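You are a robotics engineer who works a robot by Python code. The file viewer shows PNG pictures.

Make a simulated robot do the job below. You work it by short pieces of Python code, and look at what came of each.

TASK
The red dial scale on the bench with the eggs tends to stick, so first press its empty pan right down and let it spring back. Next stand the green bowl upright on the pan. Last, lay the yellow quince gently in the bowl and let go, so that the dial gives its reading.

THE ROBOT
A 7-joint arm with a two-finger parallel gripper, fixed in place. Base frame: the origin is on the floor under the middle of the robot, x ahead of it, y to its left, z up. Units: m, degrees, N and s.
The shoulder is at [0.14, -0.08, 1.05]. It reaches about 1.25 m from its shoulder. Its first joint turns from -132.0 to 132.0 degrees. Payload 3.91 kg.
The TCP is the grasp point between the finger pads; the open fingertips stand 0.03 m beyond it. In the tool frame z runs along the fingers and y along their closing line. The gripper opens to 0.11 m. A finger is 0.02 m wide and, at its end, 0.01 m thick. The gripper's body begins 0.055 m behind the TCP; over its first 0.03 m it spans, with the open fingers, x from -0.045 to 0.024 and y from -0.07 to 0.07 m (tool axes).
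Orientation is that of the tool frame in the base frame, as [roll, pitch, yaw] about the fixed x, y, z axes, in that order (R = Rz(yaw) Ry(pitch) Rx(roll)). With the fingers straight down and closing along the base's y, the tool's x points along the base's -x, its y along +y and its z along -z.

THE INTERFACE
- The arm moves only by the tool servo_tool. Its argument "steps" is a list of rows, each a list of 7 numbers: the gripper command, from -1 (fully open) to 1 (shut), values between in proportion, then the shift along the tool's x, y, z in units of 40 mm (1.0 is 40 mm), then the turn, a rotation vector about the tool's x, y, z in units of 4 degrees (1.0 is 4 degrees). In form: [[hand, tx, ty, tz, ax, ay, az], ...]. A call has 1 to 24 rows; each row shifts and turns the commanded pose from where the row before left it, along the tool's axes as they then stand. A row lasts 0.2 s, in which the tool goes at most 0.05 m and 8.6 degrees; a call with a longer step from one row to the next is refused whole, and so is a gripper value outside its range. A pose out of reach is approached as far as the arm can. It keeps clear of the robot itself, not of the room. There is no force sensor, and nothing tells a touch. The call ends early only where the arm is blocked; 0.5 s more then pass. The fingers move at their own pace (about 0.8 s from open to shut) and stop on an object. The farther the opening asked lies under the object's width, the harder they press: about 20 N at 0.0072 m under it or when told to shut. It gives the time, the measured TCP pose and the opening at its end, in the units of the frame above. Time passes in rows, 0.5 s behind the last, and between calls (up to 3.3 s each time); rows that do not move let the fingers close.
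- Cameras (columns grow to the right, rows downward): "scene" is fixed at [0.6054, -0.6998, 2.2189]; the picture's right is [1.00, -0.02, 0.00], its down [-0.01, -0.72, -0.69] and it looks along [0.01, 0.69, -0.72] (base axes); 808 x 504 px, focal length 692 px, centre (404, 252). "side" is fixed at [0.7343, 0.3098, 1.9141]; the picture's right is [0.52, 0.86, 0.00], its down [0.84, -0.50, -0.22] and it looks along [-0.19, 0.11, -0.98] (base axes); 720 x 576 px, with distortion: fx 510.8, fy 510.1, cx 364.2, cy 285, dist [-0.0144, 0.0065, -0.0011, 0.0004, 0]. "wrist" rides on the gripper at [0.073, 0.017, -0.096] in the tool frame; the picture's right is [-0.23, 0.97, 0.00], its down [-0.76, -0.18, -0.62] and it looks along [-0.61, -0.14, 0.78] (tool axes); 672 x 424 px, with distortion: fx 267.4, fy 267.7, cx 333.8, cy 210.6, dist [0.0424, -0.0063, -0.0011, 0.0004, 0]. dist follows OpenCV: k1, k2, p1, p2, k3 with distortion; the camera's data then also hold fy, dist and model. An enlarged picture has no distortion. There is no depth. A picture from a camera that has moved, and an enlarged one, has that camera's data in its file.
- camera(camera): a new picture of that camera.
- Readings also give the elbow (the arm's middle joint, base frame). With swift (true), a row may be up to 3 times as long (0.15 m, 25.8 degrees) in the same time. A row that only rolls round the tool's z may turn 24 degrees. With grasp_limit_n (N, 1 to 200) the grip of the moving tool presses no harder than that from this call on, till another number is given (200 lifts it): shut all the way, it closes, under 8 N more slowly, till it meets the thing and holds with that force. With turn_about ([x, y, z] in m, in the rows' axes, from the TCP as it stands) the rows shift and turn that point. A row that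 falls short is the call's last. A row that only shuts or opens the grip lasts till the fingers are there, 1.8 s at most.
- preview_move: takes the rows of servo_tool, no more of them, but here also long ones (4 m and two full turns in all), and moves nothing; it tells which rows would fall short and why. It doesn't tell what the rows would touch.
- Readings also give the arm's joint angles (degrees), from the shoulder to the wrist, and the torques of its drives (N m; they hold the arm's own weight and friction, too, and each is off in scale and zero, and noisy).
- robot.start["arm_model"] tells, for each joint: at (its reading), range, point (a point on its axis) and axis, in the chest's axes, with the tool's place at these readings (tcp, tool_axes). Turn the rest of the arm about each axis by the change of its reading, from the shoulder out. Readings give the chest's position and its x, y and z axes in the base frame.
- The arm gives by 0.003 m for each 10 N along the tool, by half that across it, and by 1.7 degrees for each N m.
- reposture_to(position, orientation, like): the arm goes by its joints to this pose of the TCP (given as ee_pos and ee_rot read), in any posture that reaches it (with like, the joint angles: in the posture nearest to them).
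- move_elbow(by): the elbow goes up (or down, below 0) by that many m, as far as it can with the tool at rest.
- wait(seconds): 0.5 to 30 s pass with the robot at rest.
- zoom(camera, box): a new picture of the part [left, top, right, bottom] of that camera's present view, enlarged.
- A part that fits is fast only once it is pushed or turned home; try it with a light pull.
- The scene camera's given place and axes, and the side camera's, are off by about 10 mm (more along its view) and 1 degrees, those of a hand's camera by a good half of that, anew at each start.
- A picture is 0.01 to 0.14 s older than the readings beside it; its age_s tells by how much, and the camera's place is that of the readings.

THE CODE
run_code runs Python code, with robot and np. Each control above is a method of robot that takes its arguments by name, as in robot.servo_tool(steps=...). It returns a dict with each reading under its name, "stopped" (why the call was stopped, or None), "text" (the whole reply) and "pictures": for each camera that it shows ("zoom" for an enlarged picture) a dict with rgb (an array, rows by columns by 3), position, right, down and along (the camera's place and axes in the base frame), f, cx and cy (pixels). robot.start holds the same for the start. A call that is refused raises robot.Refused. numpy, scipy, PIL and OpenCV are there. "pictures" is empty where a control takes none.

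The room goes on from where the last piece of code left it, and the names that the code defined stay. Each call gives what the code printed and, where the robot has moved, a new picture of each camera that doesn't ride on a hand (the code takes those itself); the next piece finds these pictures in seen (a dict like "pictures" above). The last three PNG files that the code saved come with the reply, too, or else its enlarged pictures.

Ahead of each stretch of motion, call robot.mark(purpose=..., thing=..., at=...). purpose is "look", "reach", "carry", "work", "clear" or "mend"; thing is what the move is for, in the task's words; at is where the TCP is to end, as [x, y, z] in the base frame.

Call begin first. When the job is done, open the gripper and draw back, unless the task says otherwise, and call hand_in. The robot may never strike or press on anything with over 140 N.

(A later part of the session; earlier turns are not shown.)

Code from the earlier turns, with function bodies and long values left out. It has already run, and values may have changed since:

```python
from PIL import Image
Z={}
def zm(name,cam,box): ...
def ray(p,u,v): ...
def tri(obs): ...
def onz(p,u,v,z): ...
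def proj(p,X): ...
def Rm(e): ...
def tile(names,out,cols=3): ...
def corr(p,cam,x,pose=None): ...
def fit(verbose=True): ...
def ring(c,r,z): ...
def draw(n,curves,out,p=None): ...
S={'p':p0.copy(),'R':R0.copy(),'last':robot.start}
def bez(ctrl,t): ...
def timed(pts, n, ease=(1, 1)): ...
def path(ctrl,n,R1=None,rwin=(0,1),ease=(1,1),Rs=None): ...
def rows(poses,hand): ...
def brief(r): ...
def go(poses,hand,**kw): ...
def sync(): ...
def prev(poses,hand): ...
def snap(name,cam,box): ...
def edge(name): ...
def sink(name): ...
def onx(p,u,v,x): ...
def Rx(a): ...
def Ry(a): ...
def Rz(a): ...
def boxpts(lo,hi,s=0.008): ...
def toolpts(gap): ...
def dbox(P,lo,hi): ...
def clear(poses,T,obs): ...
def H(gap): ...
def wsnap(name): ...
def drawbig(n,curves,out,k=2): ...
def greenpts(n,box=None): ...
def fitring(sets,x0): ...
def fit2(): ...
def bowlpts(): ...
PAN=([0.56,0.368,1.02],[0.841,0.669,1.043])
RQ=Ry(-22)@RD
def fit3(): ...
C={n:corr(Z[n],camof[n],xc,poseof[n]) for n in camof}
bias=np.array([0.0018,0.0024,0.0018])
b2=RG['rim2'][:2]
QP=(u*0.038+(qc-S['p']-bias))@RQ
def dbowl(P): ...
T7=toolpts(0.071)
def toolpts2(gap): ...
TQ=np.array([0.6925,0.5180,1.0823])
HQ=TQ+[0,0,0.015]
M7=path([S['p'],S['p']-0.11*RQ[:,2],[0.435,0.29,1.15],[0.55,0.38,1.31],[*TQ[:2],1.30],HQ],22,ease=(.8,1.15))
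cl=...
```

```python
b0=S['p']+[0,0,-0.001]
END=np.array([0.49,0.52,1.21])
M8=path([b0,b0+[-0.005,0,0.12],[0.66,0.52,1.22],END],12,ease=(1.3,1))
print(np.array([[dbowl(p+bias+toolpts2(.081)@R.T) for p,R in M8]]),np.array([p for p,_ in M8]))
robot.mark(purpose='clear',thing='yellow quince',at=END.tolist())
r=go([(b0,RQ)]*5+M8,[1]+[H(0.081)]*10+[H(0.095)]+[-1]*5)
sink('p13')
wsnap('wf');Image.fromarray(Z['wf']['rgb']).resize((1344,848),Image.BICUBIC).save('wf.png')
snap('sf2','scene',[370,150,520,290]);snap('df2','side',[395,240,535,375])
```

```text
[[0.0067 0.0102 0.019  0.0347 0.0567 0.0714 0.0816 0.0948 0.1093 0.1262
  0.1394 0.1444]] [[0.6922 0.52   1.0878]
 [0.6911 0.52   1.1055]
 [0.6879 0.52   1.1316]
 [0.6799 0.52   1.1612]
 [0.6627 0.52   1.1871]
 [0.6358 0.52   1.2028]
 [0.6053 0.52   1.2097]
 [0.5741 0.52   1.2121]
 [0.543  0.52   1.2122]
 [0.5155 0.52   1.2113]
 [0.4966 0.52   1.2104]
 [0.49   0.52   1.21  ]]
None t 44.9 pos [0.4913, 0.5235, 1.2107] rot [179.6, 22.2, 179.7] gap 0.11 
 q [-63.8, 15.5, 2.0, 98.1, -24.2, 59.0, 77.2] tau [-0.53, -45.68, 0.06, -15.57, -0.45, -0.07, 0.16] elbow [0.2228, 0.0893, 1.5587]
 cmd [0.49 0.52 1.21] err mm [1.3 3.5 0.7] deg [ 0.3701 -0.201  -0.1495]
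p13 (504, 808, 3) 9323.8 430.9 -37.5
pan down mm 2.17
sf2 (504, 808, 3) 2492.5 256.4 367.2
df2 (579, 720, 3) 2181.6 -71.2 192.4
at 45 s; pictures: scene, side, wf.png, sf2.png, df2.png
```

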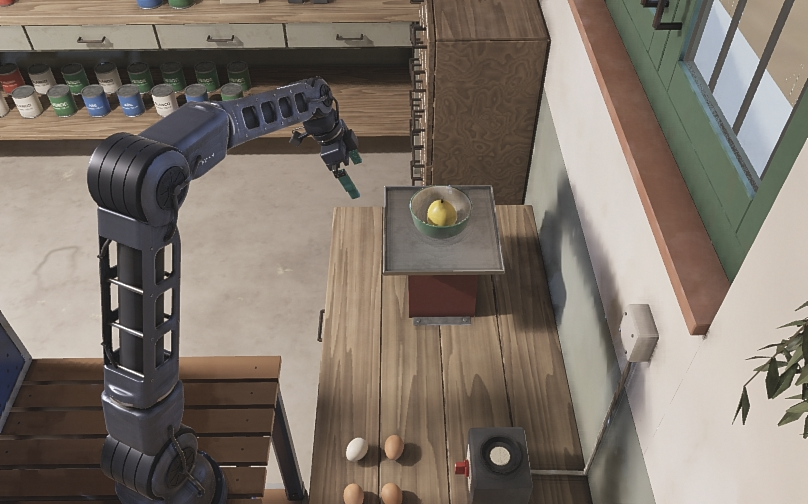

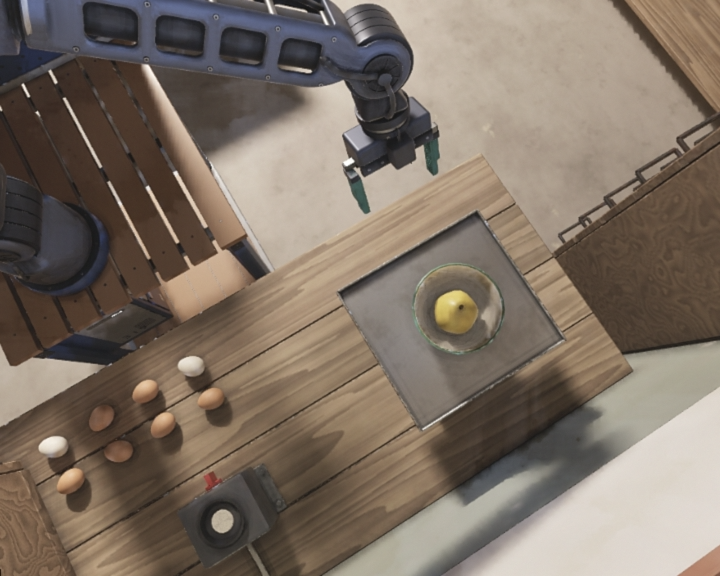

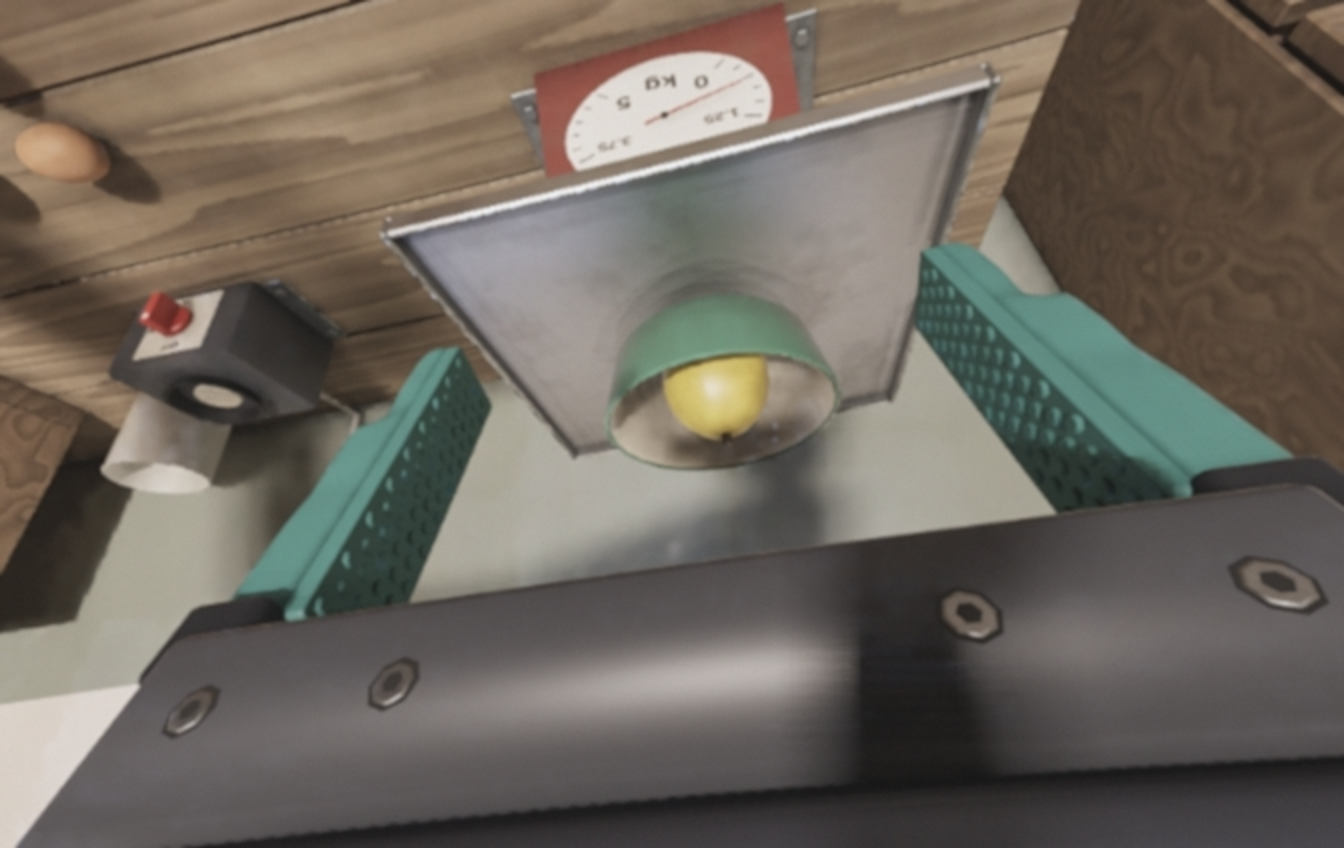

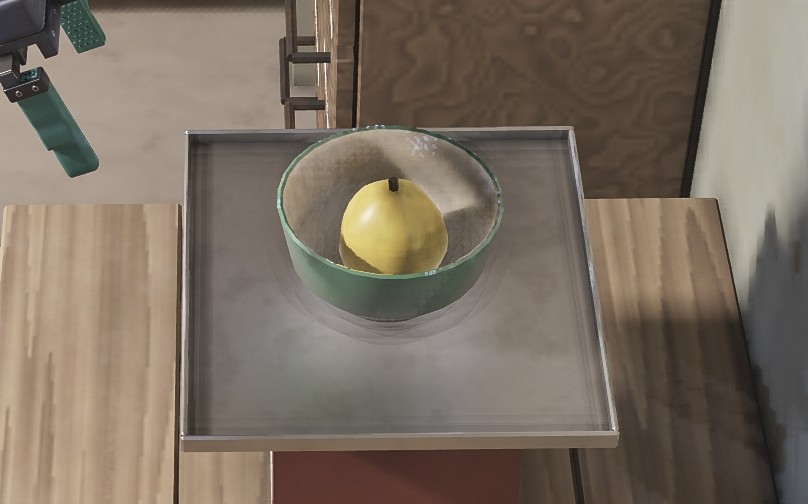

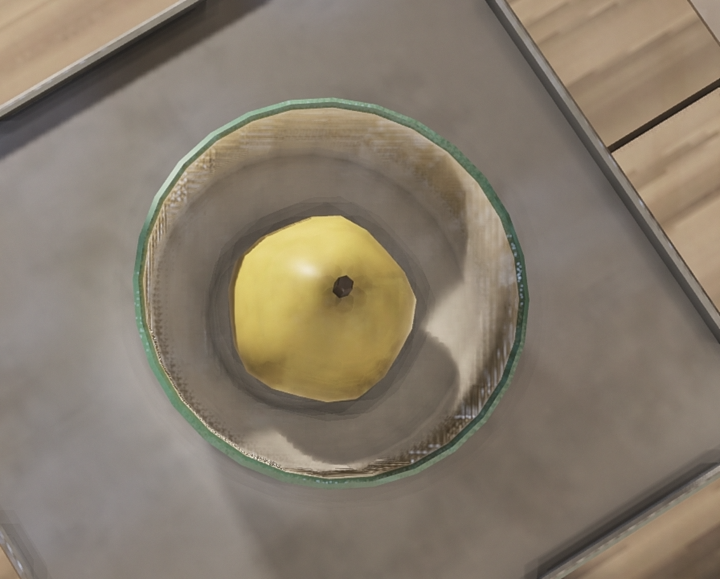

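```python
p=snap('dialf','wrist',[255,0,415,100])
Image.fromarray(p['rgb'][::-1,::-1]).save('dialf_up.png')
c_=onx(C['wf'],332,57.5,0.617);t_=onx(C['wf'],377,37.5,0.617)
a_=np.degrees(np.arctan2(-(t_-c_)[1],(t_-c_)[2]));print('needle',a_,'kg',(a_+134)/268*5)
```

```text
dialf (422, 672, 3) 1135.4 331.0 878.4
needle -104.66083917661399 kg 0.5473724034213808
at 45 s; pictures: dialf.png, dialf_up.png
```

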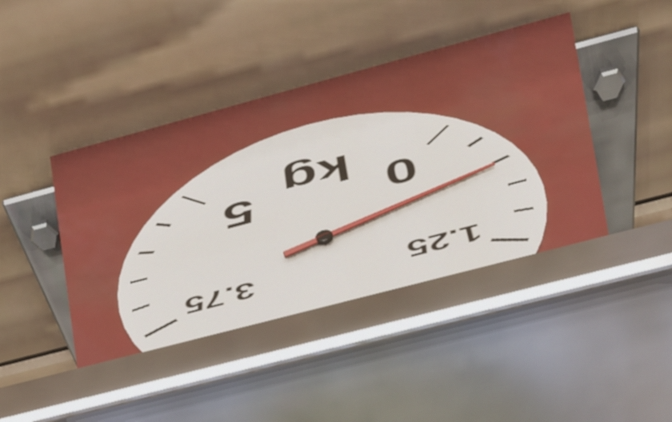

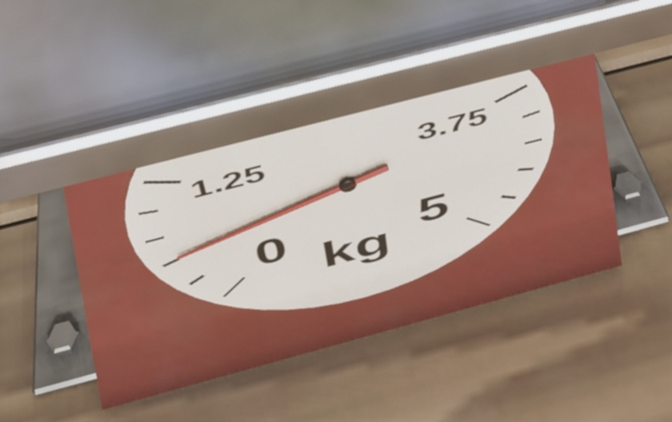

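Request:
hand_in()

```text
Handed in.
```

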